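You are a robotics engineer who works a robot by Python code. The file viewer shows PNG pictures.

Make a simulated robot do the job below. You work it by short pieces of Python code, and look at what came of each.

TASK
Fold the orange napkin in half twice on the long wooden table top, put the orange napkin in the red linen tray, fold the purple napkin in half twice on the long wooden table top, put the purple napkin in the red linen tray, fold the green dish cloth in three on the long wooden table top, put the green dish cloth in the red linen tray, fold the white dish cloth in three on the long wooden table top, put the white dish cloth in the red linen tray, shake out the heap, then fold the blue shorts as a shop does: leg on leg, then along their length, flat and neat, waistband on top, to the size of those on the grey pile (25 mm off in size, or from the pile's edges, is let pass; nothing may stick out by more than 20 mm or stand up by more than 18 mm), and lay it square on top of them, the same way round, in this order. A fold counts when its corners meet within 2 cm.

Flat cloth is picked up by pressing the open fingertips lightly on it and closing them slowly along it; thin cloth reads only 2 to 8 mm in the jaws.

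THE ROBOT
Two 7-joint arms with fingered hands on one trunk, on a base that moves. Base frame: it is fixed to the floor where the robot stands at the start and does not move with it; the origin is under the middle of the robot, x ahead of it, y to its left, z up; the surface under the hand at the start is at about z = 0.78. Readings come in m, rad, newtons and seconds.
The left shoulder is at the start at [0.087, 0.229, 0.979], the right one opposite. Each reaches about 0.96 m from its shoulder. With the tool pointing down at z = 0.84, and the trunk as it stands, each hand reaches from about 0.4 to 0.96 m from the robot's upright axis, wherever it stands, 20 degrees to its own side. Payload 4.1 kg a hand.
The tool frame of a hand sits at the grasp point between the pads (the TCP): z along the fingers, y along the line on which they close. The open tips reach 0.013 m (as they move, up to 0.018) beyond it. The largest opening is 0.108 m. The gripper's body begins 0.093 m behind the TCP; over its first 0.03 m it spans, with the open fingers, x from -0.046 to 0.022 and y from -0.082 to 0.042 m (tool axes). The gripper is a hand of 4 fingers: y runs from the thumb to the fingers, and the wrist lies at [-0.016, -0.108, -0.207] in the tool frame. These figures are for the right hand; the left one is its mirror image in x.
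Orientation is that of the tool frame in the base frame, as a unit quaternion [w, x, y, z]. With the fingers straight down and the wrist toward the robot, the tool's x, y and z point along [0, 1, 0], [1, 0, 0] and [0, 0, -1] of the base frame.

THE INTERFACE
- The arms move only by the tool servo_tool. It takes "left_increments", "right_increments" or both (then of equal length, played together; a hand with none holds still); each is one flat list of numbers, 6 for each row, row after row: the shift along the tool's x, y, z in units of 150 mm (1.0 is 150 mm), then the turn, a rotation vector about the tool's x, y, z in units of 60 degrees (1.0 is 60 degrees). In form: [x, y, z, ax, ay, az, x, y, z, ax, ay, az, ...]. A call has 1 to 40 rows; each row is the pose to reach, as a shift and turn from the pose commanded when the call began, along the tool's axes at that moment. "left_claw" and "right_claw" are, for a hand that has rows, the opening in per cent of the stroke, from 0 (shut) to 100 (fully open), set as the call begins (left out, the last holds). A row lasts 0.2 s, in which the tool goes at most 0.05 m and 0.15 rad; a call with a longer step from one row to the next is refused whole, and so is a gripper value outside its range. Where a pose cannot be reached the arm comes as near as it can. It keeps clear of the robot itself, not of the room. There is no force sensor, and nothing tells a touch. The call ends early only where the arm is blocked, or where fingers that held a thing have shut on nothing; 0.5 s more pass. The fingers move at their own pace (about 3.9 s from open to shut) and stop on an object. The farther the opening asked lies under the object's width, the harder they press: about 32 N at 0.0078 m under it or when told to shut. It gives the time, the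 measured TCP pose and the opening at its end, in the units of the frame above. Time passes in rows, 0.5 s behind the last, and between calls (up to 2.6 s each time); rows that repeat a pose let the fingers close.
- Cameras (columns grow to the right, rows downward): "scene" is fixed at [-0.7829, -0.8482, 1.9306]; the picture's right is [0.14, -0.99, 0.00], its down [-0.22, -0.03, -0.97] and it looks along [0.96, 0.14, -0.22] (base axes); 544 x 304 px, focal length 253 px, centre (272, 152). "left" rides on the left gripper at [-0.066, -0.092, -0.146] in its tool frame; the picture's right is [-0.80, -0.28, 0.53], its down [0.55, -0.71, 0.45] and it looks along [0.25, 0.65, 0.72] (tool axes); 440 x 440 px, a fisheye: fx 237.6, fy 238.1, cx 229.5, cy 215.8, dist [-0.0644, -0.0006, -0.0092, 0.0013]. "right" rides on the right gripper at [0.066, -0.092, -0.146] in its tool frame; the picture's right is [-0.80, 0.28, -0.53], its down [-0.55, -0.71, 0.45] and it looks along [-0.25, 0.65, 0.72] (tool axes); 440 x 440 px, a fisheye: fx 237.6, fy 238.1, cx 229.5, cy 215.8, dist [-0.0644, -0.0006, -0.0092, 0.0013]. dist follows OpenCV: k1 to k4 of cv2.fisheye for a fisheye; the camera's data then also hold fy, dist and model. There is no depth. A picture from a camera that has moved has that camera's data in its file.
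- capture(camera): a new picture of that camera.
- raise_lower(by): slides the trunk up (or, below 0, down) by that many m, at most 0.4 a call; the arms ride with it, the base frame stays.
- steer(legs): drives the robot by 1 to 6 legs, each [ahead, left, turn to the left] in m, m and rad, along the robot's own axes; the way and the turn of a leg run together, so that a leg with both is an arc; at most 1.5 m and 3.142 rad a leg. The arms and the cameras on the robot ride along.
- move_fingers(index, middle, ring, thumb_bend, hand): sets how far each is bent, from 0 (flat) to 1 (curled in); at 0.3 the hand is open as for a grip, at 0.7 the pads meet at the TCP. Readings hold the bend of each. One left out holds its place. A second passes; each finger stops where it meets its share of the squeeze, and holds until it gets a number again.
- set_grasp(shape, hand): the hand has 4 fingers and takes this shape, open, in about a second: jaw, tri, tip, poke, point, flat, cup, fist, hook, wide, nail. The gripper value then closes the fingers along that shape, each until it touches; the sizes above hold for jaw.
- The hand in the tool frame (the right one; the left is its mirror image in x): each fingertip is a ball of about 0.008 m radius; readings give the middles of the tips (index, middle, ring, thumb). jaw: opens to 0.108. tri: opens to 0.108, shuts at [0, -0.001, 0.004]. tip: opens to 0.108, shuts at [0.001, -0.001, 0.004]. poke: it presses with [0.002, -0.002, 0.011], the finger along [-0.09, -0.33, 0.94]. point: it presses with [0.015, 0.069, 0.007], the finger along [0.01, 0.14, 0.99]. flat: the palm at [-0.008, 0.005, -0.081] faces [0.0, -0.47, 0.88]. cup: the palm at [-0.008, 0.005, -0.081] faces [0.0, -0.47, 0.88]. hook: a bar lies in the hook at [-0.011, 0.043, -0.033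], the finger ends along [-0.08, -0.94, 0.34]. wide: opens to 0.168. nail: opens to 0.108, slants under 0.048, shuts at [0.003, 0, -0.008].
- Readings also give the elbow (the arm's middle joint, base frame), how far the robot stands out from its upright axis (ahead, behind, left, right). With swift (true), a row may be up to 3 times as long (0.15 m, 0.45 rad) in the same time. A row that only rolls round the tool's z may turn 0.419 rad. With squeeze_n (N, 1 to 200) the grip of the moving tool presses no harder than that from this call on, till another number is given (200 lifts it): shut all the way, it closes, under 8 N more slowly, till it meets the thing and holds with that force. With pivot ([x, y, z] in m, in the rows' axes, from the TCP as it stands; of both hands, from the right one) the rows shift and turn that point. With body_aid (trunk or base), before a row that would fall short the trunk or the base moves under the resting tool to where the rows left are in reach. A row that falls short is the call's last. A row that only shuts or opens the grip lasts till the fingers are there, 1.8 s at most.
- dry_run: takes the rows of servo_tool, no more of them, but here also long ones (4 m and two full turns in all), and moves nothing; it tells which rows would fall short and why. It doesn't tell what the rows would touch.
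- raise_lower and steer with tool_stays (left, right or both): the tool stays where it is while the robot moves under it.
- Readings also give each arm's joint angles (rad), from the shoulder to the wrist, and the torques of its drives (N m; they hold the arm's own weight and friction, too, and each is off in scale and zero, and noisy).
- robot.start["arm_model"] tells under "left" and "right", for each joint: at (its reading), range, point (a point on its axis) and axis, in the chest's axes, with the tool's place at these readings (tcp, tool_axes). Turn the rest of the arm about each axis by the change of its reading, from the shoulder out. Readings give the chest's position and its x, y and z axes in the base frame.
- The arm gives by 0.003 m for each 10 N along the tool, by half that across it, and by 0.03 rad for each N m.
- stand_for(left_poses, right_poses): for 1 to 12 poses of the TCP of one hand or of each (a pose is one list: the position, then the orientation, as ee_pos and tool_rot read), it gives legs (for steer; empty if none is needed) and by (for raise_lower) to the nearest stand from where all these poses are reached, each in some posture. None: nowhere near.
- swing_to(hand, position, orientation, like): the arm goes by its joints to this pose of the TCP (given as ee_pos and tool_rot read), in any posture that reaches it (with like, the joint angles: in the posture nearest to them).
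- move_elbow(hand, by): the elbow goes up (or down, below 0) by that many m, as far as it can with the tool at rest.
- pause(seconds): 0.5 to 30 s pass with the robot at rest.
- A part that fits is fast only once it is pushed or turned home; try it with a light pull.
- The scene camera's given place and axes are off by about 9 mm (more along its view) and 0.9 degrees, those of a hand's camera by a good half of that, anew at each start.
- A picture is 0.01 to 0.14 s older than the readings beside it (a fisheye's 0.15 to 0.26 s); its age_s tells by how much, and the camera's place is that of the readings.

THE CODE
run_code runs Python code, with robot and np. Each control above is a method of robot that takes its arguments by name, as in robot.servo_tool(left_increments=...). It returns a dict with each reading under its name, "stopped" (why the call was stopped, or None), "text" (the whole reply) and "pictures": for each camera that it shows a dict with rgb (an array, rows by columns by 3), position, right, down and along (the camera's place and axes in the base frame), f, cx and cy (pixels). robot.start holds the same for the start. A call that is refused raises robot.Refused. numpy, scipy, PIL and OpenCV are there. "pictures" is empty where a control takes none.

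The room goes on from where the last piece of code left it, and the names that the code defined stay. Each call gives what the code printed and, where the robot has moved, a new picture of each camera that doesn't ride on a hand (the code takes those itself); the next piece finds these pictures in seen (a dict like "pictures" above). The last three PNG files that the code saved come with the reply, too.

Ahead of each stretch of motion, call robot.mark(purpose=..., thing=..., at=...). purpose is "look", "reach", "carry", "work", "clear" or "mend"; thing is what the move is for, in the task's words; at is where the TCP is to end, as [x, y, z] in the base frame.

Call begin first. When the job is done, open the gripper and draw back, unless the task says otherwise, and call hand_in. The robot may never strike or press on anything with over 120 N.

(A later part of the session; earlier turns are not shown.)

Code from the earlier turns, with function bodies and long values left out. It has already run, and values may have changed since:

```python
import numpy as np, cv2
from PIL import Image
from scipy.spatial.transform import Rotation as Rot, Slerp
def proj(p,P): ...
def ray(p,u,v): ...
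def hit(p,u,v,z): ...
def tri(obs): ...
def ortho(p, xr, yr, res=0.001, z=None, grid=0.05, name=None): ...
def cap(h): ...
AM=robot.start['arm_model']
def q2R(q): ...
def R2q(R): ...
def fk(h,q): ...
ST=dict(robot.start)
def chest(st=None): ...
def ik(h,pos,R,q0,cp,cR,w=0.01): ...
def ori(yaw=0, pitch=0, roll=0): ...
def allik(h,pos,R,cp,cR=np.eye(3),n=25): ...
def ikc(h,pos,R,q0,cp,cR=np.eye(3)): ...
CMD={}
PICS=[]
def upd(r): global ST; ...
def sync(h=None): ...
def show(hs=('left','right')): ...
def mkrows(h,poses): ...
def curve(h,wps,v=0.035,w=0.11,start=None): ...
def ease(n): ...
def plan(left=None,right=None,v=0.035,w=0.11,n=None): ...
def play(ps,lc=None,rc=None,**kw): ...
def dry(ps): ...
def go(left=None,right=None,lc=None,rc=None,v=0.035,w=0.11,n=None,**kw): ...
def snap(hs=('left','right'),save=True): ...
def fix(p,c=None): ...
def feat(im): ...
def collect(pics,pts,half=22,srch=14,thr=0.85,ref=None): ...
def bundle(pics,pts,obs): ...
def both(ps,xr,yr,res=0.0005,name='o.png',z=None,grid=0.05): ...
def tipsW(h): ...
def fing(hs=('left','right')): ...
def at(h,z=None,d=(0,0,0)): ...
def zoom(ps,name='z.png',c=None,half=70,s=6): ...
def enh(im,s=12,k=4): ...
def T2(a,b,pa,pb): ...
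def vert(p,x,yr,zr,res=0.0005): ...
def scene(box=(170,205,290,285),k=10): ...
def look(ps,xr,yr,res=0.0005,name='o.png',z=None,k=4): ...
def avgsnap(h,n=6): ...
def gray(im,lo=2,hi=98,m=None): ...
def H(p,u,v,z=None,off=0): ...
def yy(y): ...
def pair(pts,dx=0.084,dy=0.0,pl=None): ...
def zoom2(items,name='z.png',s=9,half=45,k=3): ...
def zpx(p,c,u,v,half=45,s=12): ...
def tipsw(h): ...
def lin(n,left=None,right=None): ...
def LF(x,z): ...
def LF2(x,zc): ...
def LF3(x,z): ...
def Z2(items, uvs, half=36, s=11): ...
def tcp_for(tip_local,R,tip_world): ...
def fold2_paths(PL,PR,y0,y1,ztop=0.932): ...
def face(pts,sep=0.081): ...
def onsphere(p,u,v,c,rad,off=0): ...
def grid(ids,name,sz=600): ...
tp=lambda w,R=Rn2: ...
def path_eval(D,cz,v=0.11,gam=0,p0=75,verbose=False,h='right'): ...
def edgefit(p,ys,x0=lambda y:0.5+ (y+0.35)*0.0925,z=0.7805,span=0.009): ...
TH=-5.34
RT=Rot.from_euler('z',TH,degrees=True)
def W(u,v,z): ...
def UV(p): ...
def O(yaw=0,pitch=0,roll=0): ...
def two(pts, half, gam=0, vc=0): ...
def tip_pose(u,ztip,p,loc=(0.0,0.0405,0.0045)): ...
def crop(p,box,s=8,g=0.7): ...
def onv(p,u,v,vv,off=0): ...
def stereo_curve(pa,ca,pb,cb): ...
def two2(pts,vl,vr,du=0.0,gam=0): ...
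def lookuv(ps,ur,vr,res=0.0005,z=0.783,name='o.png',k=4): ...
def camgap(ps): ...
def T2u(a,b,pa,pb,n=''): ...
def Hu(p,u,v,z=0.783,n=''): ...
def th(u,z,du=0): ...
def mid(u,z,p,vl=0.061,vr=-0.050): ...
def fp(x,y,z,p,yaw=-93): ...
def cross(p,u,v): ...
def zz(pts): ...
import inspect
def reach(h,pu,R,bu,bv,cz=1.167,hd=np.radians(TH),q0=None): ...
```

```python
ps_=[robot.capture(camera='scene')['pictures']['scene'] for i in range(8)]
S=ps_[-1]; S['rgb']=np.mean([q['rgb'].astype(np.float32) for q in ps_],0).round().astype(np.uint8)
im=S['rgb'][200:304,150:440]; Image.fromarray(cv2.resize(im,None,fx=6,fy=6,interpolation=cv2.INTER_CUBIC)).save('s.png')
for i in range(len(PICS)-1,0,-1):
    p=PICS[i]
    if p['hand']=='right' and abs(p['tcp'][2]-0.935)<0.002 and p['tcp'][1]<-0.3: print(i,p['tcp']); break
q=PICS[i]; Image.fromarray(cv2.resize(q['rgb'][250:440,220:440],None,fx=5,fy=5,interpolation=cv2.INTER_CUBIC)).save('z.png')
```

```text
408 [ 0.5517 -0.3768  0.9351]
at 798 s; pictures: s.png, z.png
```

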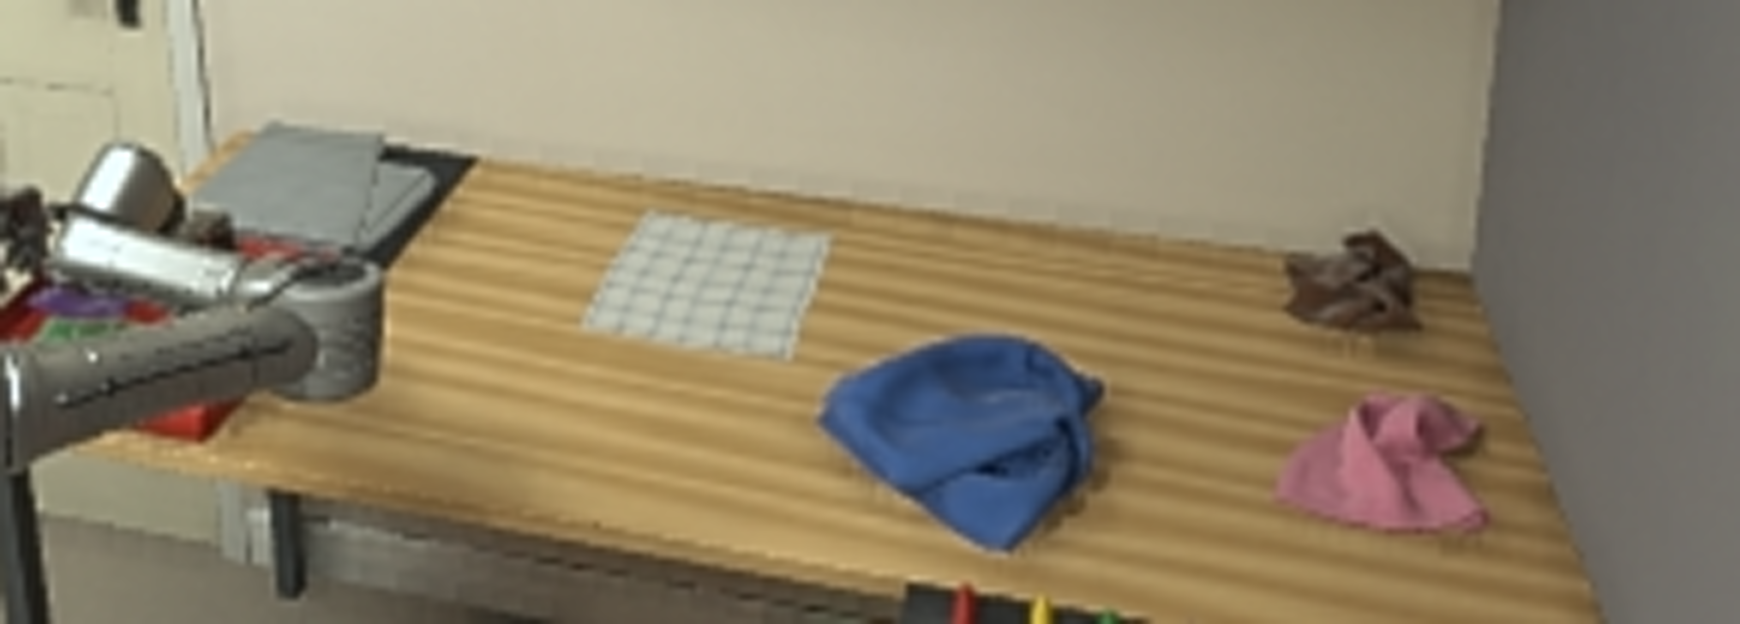

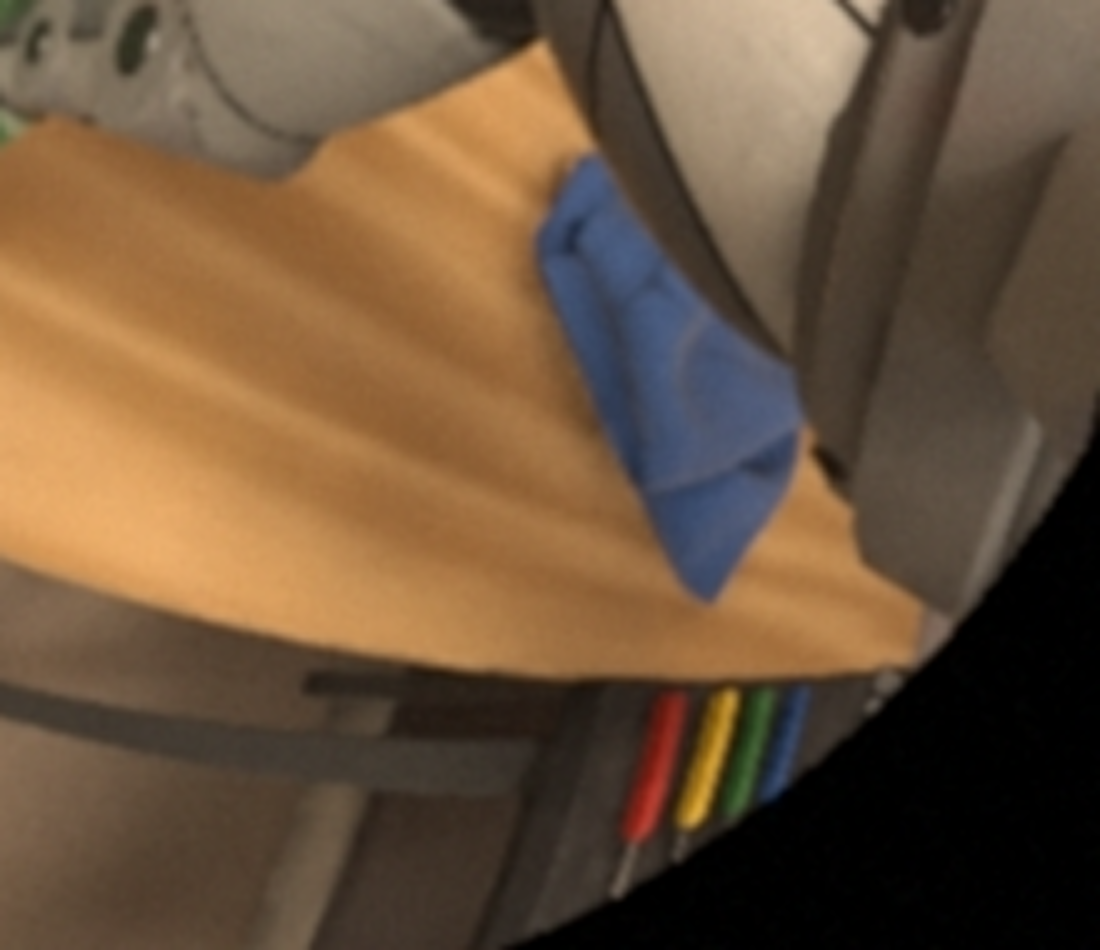

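```python
for a,b in [((310.6,297.8),(353.8,388.5)),((323.5,299.5),(365,388)),((301,297.5),(343,386.5))]:
    X,e=tri([(S,a[0],a[1]),(fix(q),b[0],b[1])]); print(np.round(X,3),np.round(UV(X),3),e)
```

```text
[ 0.447 -0.885  0.792] [-0.001 -0.608  0.792] [np.float64(0.013584592722579135), np.float64(0.013584592722578795)]
[ 0.441 -0.957  0.795] [ 0.    -0.68   0.795] [np.float64(0.013998274179537076), np.float64(0.013998274179537074)]
[ 0.456 -0.832  0.783] [ 0.003 -0.554  0.783] [np.float64(0.010153023458740612), np.float64(0.010153023458740685)]
at 798 s; pictures: none, as the robot has not moved
```

```python
def goto(bu,bv,hd=np.radians(TH),**kw):
    x,y,h0=ST['robot x, y, heading']; t=W(bu,bv,0)
    d=Rot.from_euler('z',(h0+hd)/2).inv().apply([t[0]-x,t[1]-y,0])
    r=upd(robot.steer(legs=[[float(d[0]),float(d[1]),float(hd-h0)]],**kw)); sync()
    x,y,h0=ST['robot x, y, heading']; print(r['stopped'],np.round(UV([x,y,0]),3),h0,[np.round(UV(CMD[h][0]),3) for h in ('left','right')]); return r
robot.mark(purpose='reach',thing='white dish cloth',at=list(W(0.345,-0.135,0.7915)))
goto(-0.52,-0.15)
La,Ra=snap(); lookuv([La,Ra],(0.22,0.62),(-0.44,-0.04),0.0005,z=0.7815)
```

```text
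None [-0.523 -0.149  0.   ] -0.089 [array([ 0.138, -0.044,  0.895]), array([ 0.14 , -0.27 ,  0.895])]
at 801 s; pictures: scene, cams.png, o.png
```

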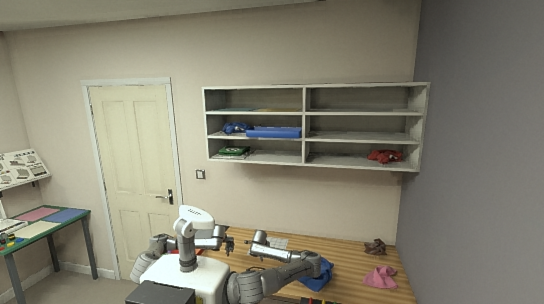

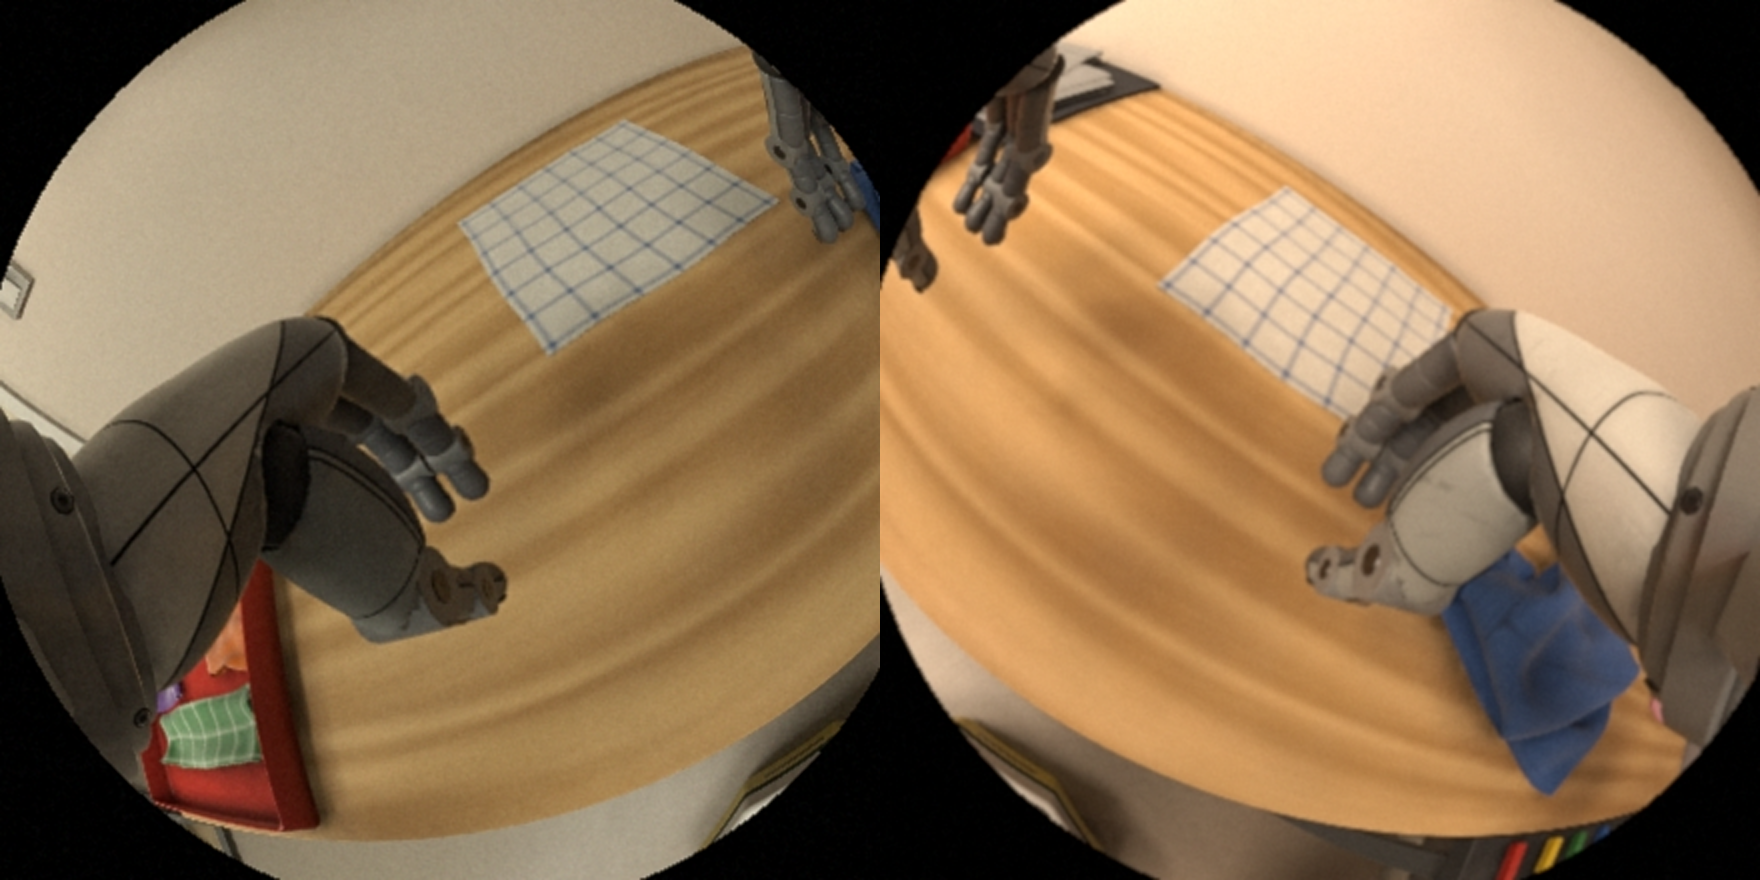

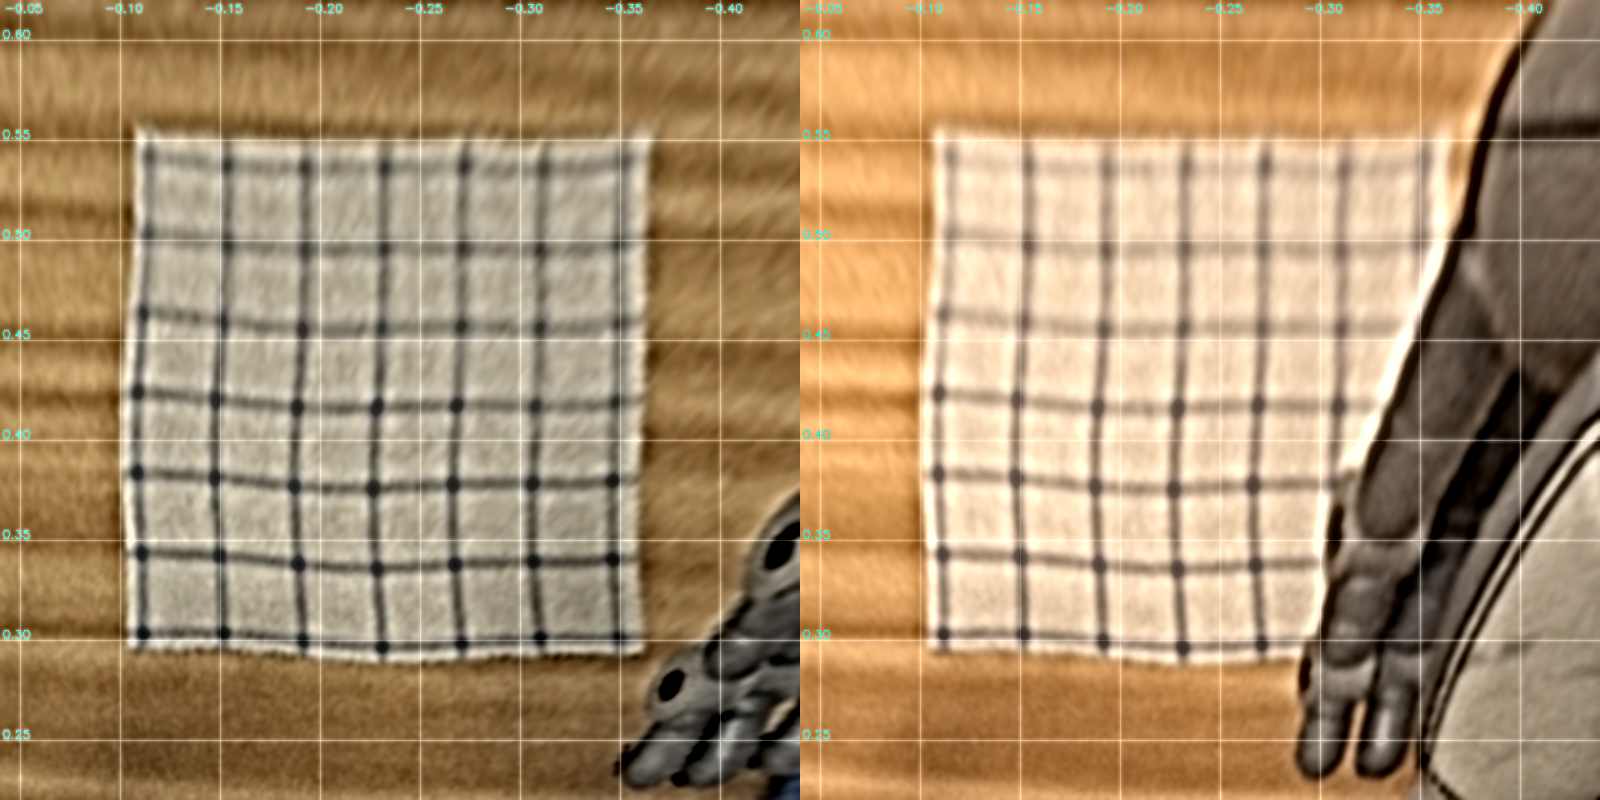

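```python
ps=plan(**two([(0.28,0.86,0.8,-0.215),(0.335,0.818,0.8,-0.233),(0.342,0.802,0.8,-0.233),(0.342,0.7912,0.8,-0.233)],0.095,7),v=0.028,w=0.07)
print(camgap(ps),len(ps['left'])); d=dry(ps)
assert 'every row is in reach' in d['text']
r=play(ps,36,36); show()
robot.mark(purpose='carry',thing='white dish cloth',at=list(W(0.026,-0.054,0.7912)))
ps=plan(**two([(0.25,0.7912,0.8,-0.195),(0.14,0.7912,0.8,-0.155),(0.09,0.7912,0.8,-0.149),(0.034,0.7912,0.8,-0.149)],0.095,7),v=0.022,w=0.07)
d=dry(ps)
assert 'every row is in reach' in d['text']
r=play(ps); show()
La,Ra=snap(); lookuv([La,Ra],(-0.08,0.32),(-0.35,0.05),0.0005,z=0.7815)
```

```text
0.08945717297791833 12
every row is in reach
left fingertips at the last pose, as now bent (base frame): [[0.852, -0.46, 0.789], [0.854, -0.442, 0.787], [0.857, -0.423, 0.788], [0.811, -0.446, 0.788]]
right fingertips at the last pose, as now bent (base frame): [[0.836, -0.631, 0.789], [0.835, -0.649, 0.787], [0.834, -0.668, 0.789], [0.793, -0.636, 0.788]]
left pos [0.8328, -0.4498, 0.7937] err [ 0.0004 -0.0006  0.0025] [-0.003  0.001  0.   ] w 0.0384 q [ 1.22  0.22 -1.2   0.76  0.78 -0.84  1.02] el [0.438, -0.211, 1.047]
right pos [0.8155, -0.6388, 0.7938] err [ 0.0008 -0.0004  0.0026] [-0.003 -0.003  0.003] w 0.0401 q [ 1.14  0.56 -1.24  1.    0.9  -0.77  0.93] el [0.373, -0.766, 1.057]
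every row is in reach
left fingertips at the last pose, as now bent (base frame): [[0.56, -0.349, 0.789], [0.561, -0.33, 0.786], [0.563, -0.311, 0.788], [0.507, -0.332, 0.788]]
right fingertips at the last pose, as now bent (base frame): [[0.543, -0.519, 0.789], [0.542, -0.537, 0.786], [0.541, -0.556, 0.788], [0.488, -0.524, 0.787]]
left pos [0.5343, -0.3363, 0.794] err [0.0008 0.0006 0.0028] [-0.005 -0.003  0.001] w 0.0394 q [ 0.74  0.79 -1.22  2.18  0.28 -1.4   1.56] el [0.341, 0.045, 0.976]
right pos [0.5169, -0.5252, 0.7942] err [0.0011 0.0009 0.003 ] [ 0.    -0.006  0.001] w 0.0388 q [ 0.78  0.79 -1.28  2.18  0.28 -1.39  1.6 ] el [0.266, -0.868, 0.988]
at 808 s; pictures: scene, cams.png, o.png
```

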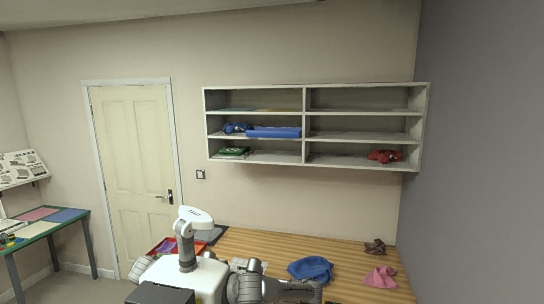

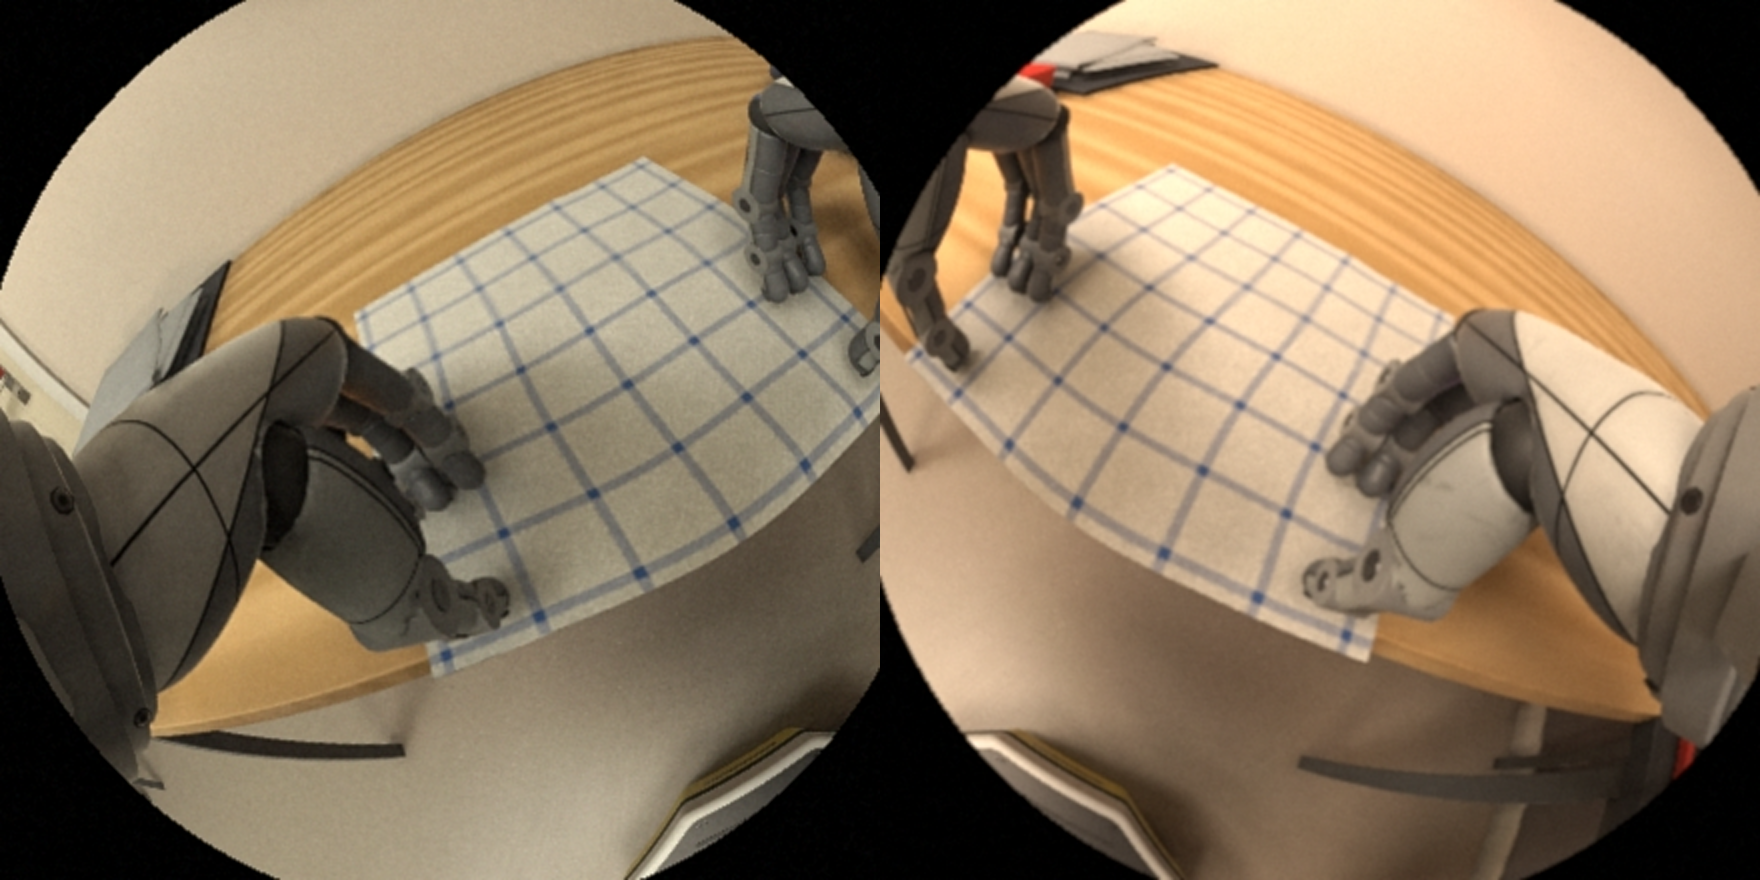

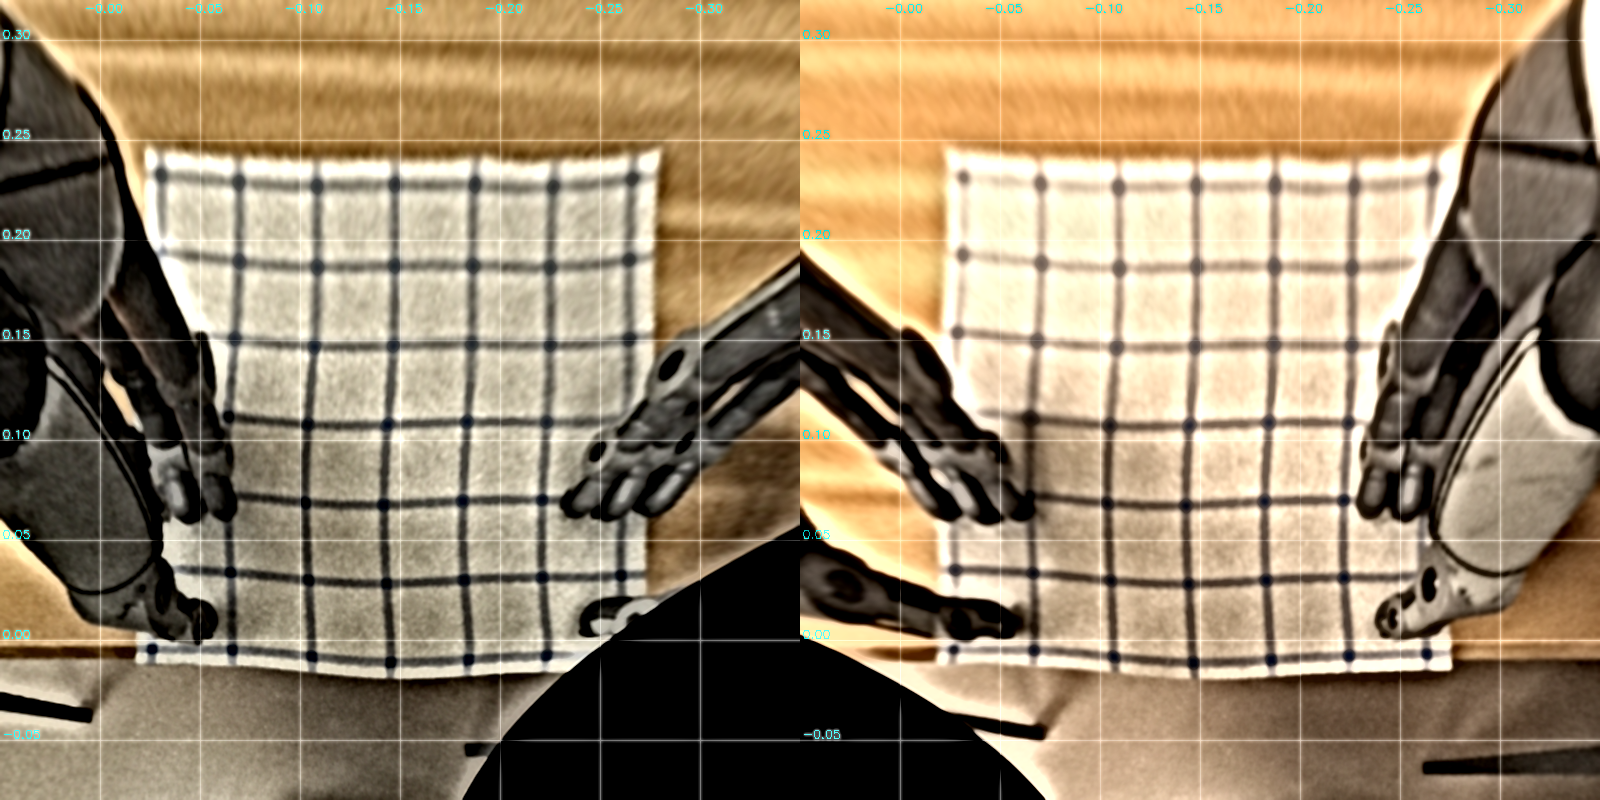

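```python
vc=-0.149
ps=lin(2,**{h:v[0] for h,v in two2([(0.0255,0.7912,0.8)],vc+0.095,vc-0.095,0.002,7).items()})
r=play(ps); show()
VL,VR=-0.034,-0.260
a=two2([(0.0255,0.811,3)],vc+0.095,vc-0.095,0.002,7)
b=two2([(0.0,0.833,20),(-0.032,0.826,36),(-0.037,0.797,52),(-0.027,0.778,64),(-0.0108,0.780,68)],VL,VR,0,0)
ps=plan(left=a['left']+b['left'],right=a['right']+b['right'],v=0.014,w=0.09)
print(camgap(ps),len(ps['left'])); d=dry(ps)
```

```text
left pos [0.5258, -0.3356, 0.7935] err [0.0007 0.0005 0.0023] [-0.003 -0.004  0.001] w 0.0391 q [ 0.72  0.79 -1.23  2.2   0.26 -1.42  1.57] el [0.338, 0.046, 0.973]
right pos [0.5094, -0.5246, 0.7936] err [0.     0.0009 0.0024] [ 0.    -0.003  0.001] w 0.0401 q [ 0.78  0.8  -1.28  2.19  0.27 -1.4   1.61] el [0.263, -0.87, 0.985]
0.09024187606370741 17
every row is in reach
left fingertips at the last pose, as now bent (base frame): [[0.504, -0.323, 0.803], [0.506, -0.304, 0.804], [0.503, -0.286, 0.805], [0.484, -0.309, 0.751]]
right fingertips at the last pose, as now bent (base frame): [[0.484, -0.53, 0.803], [0.482, -0.548, 0.803], [0.477, -0.566, 0.806], [0.462, -0.539, 0.753]]
at 809 s; pictures: scene
```

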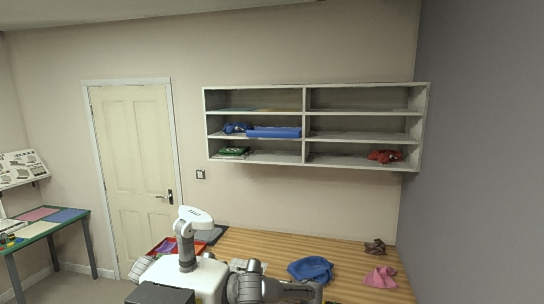

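```python
q=PICS[408]
for px in [(336,387),(330,405),(322,425),(316,438),(343,388),(335,412),(326,436)]:
    print(px,np.round(UV(hit(fix(q),px[0],px[1],0.785)),3))
lookuv([q],(-0.45,0.15),(-0.9,-0.3),0.001,z=0.785)
```

```text
(336, 387) [-0.007 -0.503  0.785]
(330, 405) [-0.056 -0.497  0.785]
(322, 425) [-0.112 -0.491  0.785]
(316, 438) [-0.152 -0.487  0.785]
(343, 388) [-0.009 -0.537  0.785]
(335, 412) [-0.078 -0.53   0.785]
(326, 436) [-0.153 -0.53   0.785]
at 809 s; pictures: o.png
```

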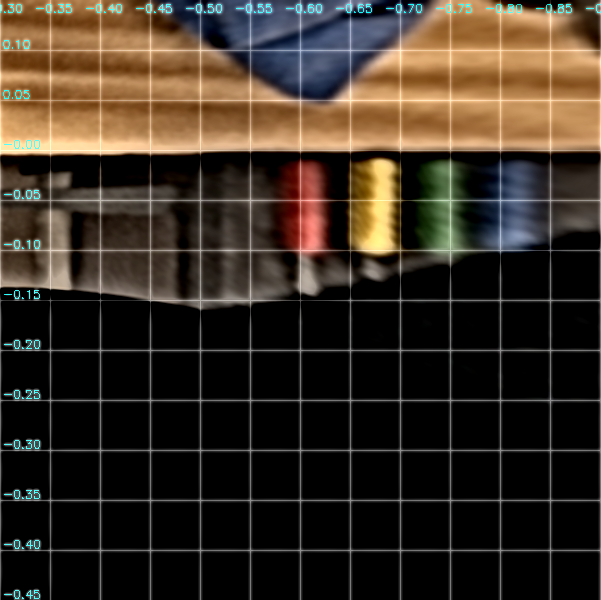

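```python
robot.mark(purpose='reach',thing='white dish cloth',at=list(W(-0.012,VL,0.787)))
b=two2([(0.0,0.833,20),(-0.032,0.826,36)],VL,VR,0,0)
ps=plan(left=a['left']+b['left'],right=a['right']+b['right'],v=0.016,w=0.09)
r=play(ps); show()
La,Ra=snap(); lookuv([La,Ra],(-0.08,0.32),(-0.35,0.05),0.0005,z=0.7815)
```

```text
left pos [0.4691, -0.3097, 0.8262] err [-0.0006  0.0012  0.0002] [ 0.002 -0.     0.002] w 0.0394 q [ 0.56  0.78 -1.53  2.26 -0.7  -1.63  1.69] el [0.286, 0.059, 0.929]
right pos [0.4489, -0.5349, 0.826] err [0.0003 0.001  0.    ] [0.003 0.    0.001] w 0.0388 q [ 0.62  0.76 -1.58  2.26 -0.68 -1.67  1.73] el [0.215, -0.865, 0.934]
at 811 s; pictures: scene, cams.png, o.png
```

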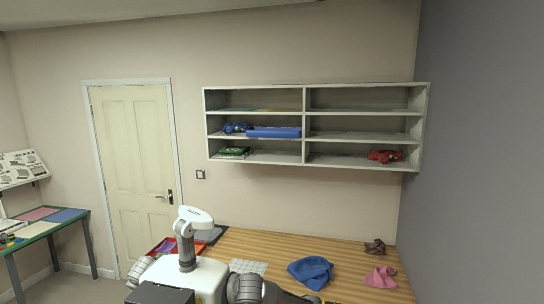

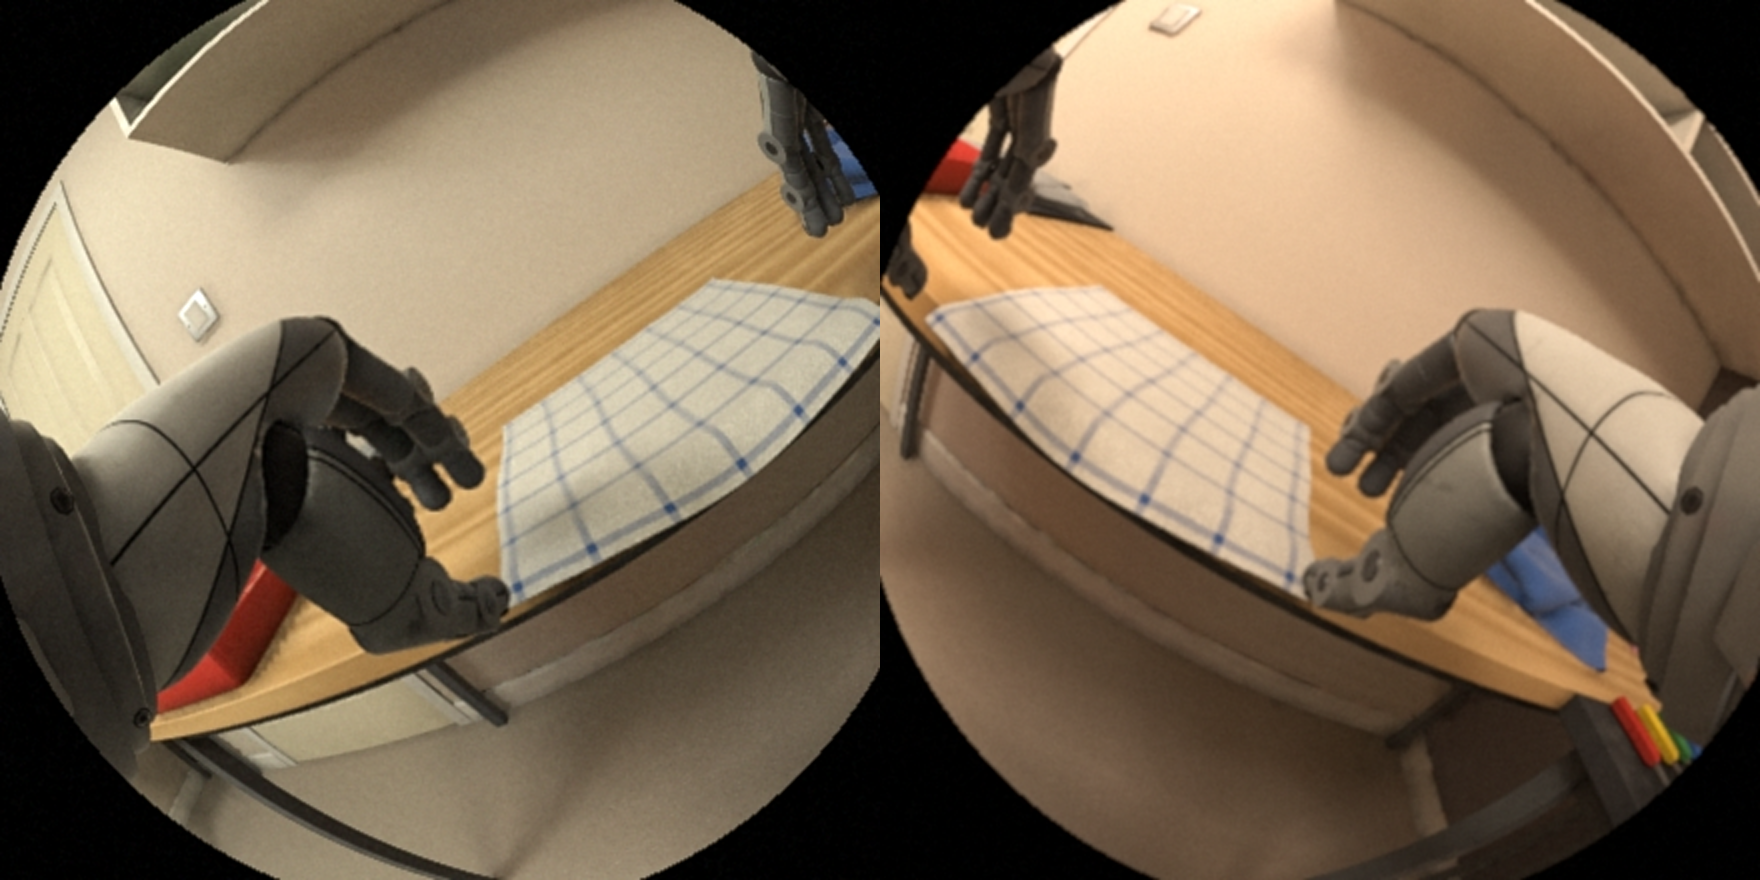

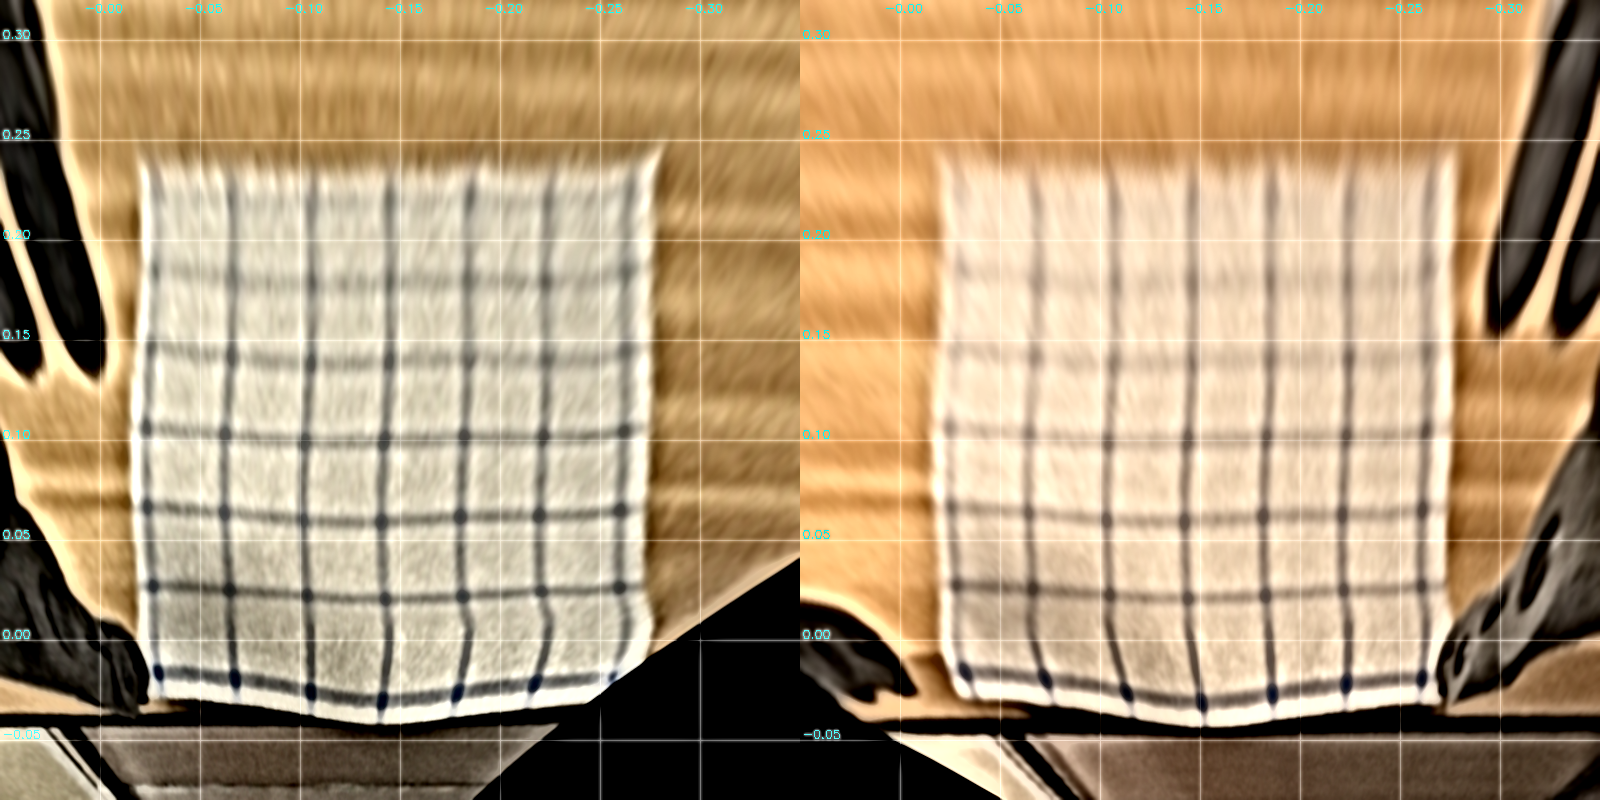

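```python
r=upd(robot.move_elbow(hand='right',by=0.045)); print(r['stopped']); show(('right',))
ps=plan(**two2([(-0.037,0.797,52)],VL,VR),v=0.012,w=0.09)
d=dry(ps)
assert 'every row is in reach' in d['text']
r=play(ps,45,45); show()
```

```text
None
right pos [0.4493, -0.5349, 0.8263] err [0.0007 0.001  0.0003] [ 0.004 -0.007  0.002] w 0.0388 q [ 0.81  0.77 -1.8   2.27 -0.61 -1.78  1.91] el [0.264, -0.862, 0.978]
every row is in reach
left fingertips at the last pose, as now bent (base frame): [[0.484, -0.321, 0.816], [0.485, -0.302, 0.816], [0.484, -0.284, 0.819], [0.451, -0.307, 0.774]]
right fingertips at the last pose, as now bent (base frame): [[0.464, -0.528, 0.816], [0.463, -0.547, 0.815], [0.458, -0.564, 0.819], [0.429, -0.535, 0.773]]
left pos [0.4645, -0.3097, 0.7969] err [-0.0002  0.0007 -0.0001] [ 0.005 -0.    -0.004] w 0.0479 q [ 0.5   0.74 -1.62  2.02 -1.08 -1.6   1.88] el [0.264, 0.053, 0.907]
right pos [0.4434, -0.5343, 0.7969] err [-0.0003  0.0011 -0.0001] [0.003 0.003 0.   ] w 0.0473 q [ 0.62  0.71 -1.75  2.01 -1.01 -1.72  1.94] el [0.215, -0.852, 0.922]
at 814 s; pictures: scene
```

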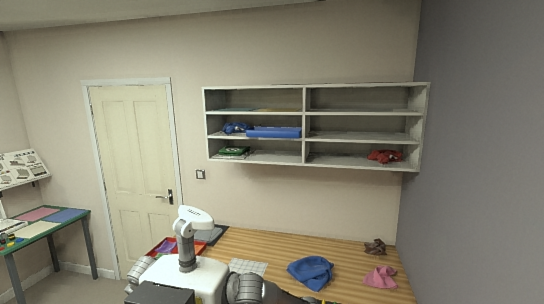

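```python
ps=plan(**two2([(-0.027,0.778,64),(-0.0108,0.780,68)],VL,VR),v=0.012,w=0.09)
d=dry(ps)
assert 'every row is in reach' in d['text']
r=play(ps); show()
La,Ra=snap(); scene((230,240,370,304),10)
```

```text
every row is in reach
left fingertips at the last pose, as now bent (base frame): [[0.505, -0.323, 0.807], [0.507, -0.304, 0.808], [0.505, -0.286, 0.81], [0.482, -0.309, 0.749]]
right fingertips at the last pose, as now bent (base frame): [[0.486, -0.53, 0.808], [0.485, -0.549, 0.808], [0.479, -0.566, 0.811], [0.46, -0.539, 0.748]]
left pos [0.4903, -0.3119, 0.7798] err [-0.0005  0.0009 -0.0002] [ 0.002 -0.003 -0.001] w 0.0479 q [ 0.5   0.66 -1.62  1.71 -1.32 -1.64  2.09] el [0.266, 0.03, 0.892]
right pos [0.4697, -0.5372, 0.7799] err [-0.      0.0007 -0.0001] [ 0.004 -0.003 -0.003] w 0.0473 q [ 0.56  0.64 -1.7   1.7  -1.26 -1.71  2.1 ] el [0.206, -0.831, 0.898]
at 815 s; pictures: scene, cams.png, s.png
```

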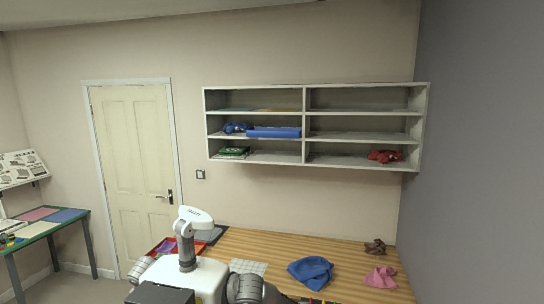

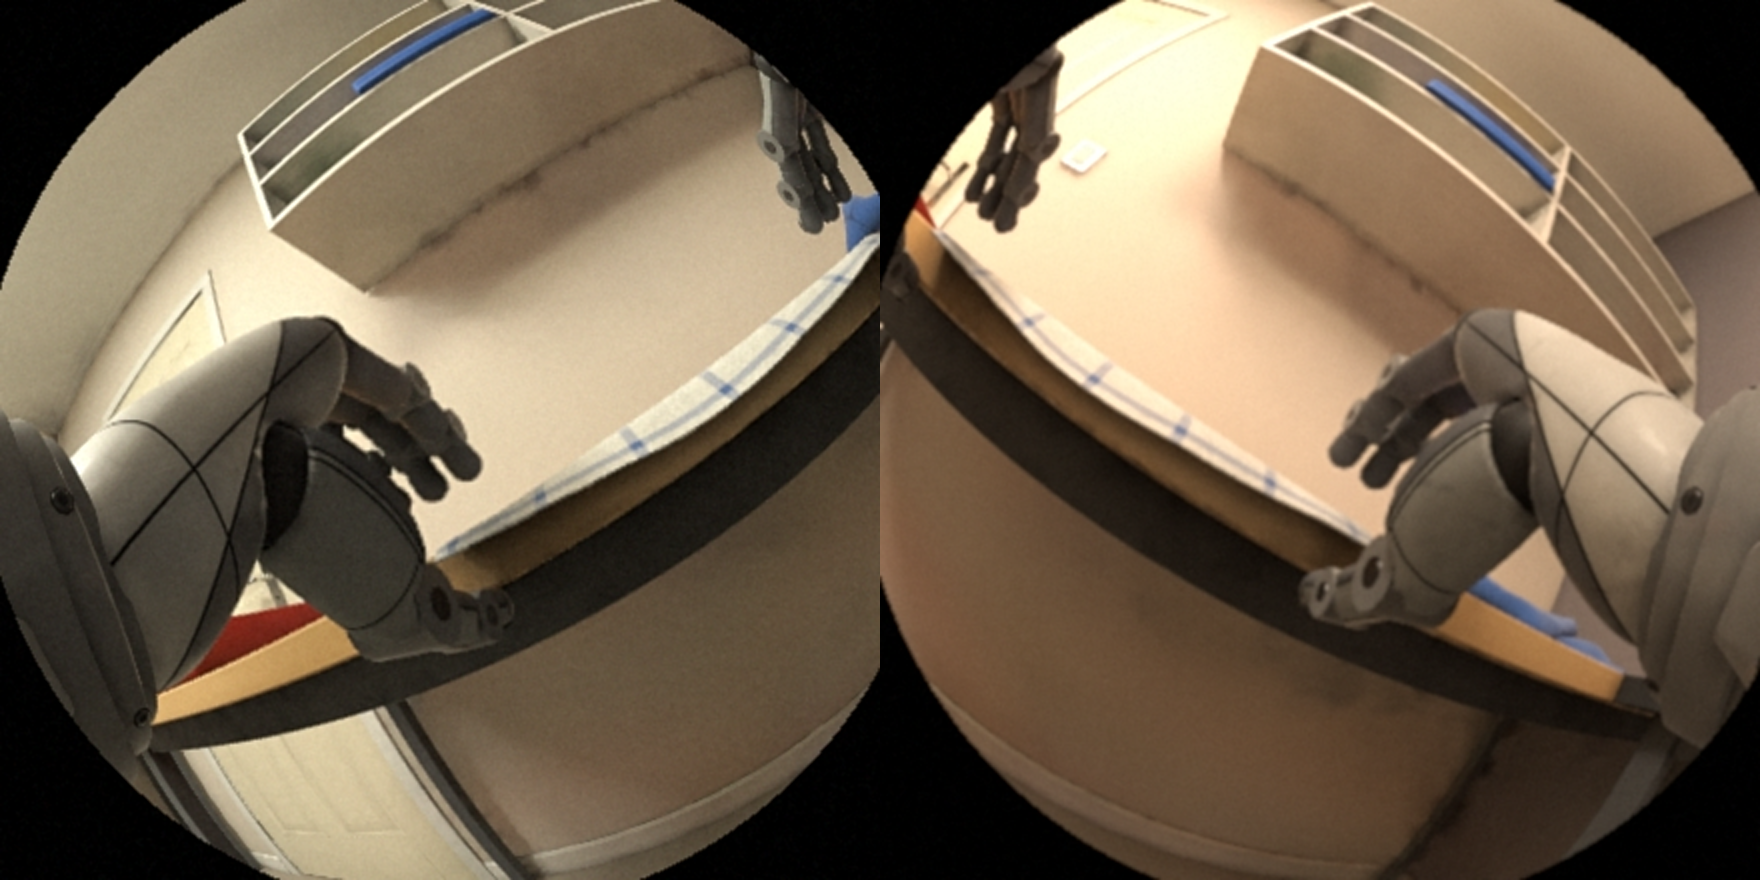

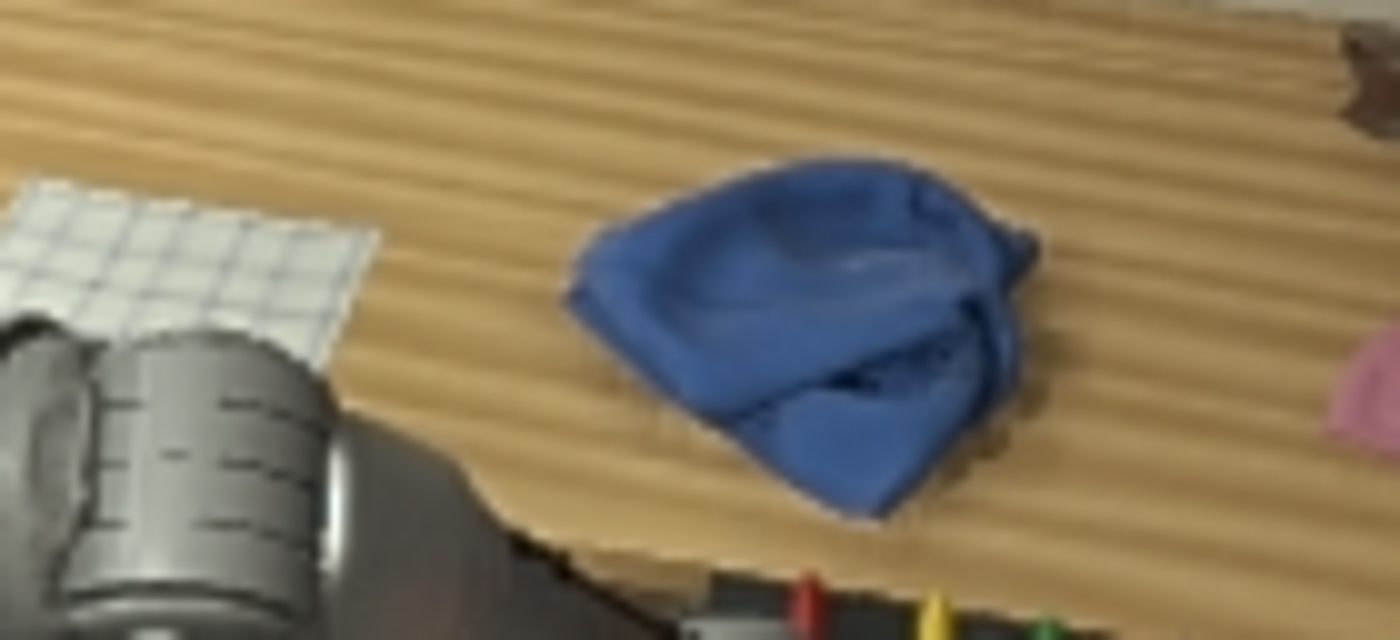

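```python
t={h:v[0] for h,v in two2([(-0.0118,0.787,68)],VL,VR).items()}
r=play(lin(9,**t),0,0,squeeze_n=20); show(); fing()
La,Ra=snap()
for i in range(375,402):
    p=PICS[i]
    if p['hand']=='left': print(i,np.round(UV(p['tcp']),3),round(np.degrees(np.arcsin((RT.inv()*p['R']).apply([0,0,1])[0]))))
```

```text
left pos [0.4893, -0.3116, 0.7876] err [-0.0005  0.0012  0.0006] [ 0.001  0.002 -0.002] w 0.0 q [ 0.51  0.68 -1.63  1.74 -1.31 -1.65  2.08] el [0.269, 0.032, 0.896]
right pos [0.4685, -0.5373, 0.7872] err [-0.0003  0.0005  0.0002] [ 0.002 -0.002 -0.004] w 0.0 q [ 0.57  0.65 -1.7   1.73 -1.26 -1.71  2.08] el [0.206, -0.833, 0.9]
left w 0.0 bend [0.68, 0.71, 0.71, 0.7] tips [[-0.0094, 0.0065, 0.0051], [0.0092, 0.0043, 0.0042], [0.0282, 0.0002, 0.0016], [-0.0013, -0.0047, 0.0023]] tq [11.99, 4.76, 4.7, 7.27, -0.87, -0.56, 0.26]
right w 0.0 bend [0.67, 0.7, 0.72, 0.7] tips [[0.0112, 0.0041, 0.0052], [-0.0086, 0.0051, 0.0053], [-0.0279, 0.0005, -0.0003], [0.0016, -0.0033, 0.0028]] tq [14.3, 3.65, 6.42, 10.92, -1.32, -0.61, -0.2]
375 [0.067 0.098 0.794] 1
377 [-0.036  0.081  0.834] 9
379 [-0.032  0.139  0.825] 36
381 [-0.011  0.139  0.781] 68
383 [-0.013  0.139  0.787] 68
385 [0.148 0.133 0.942] 0
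387 [0.174 0.132 0.93 ] -18
389 [0.211 0.133 0.903] -16
391 [0.211 0.133 0.903] -16
393 [0.19  0.133 0.847] 20
395 [0.161 0.133 0.807] 30
397 [0.15  0.134 0.875] 0
399 [0.043 0.117 0.795] 1
401 [-0.033  0.134  0.828] 36
at 820 s; pictures: scene, cams.png
```

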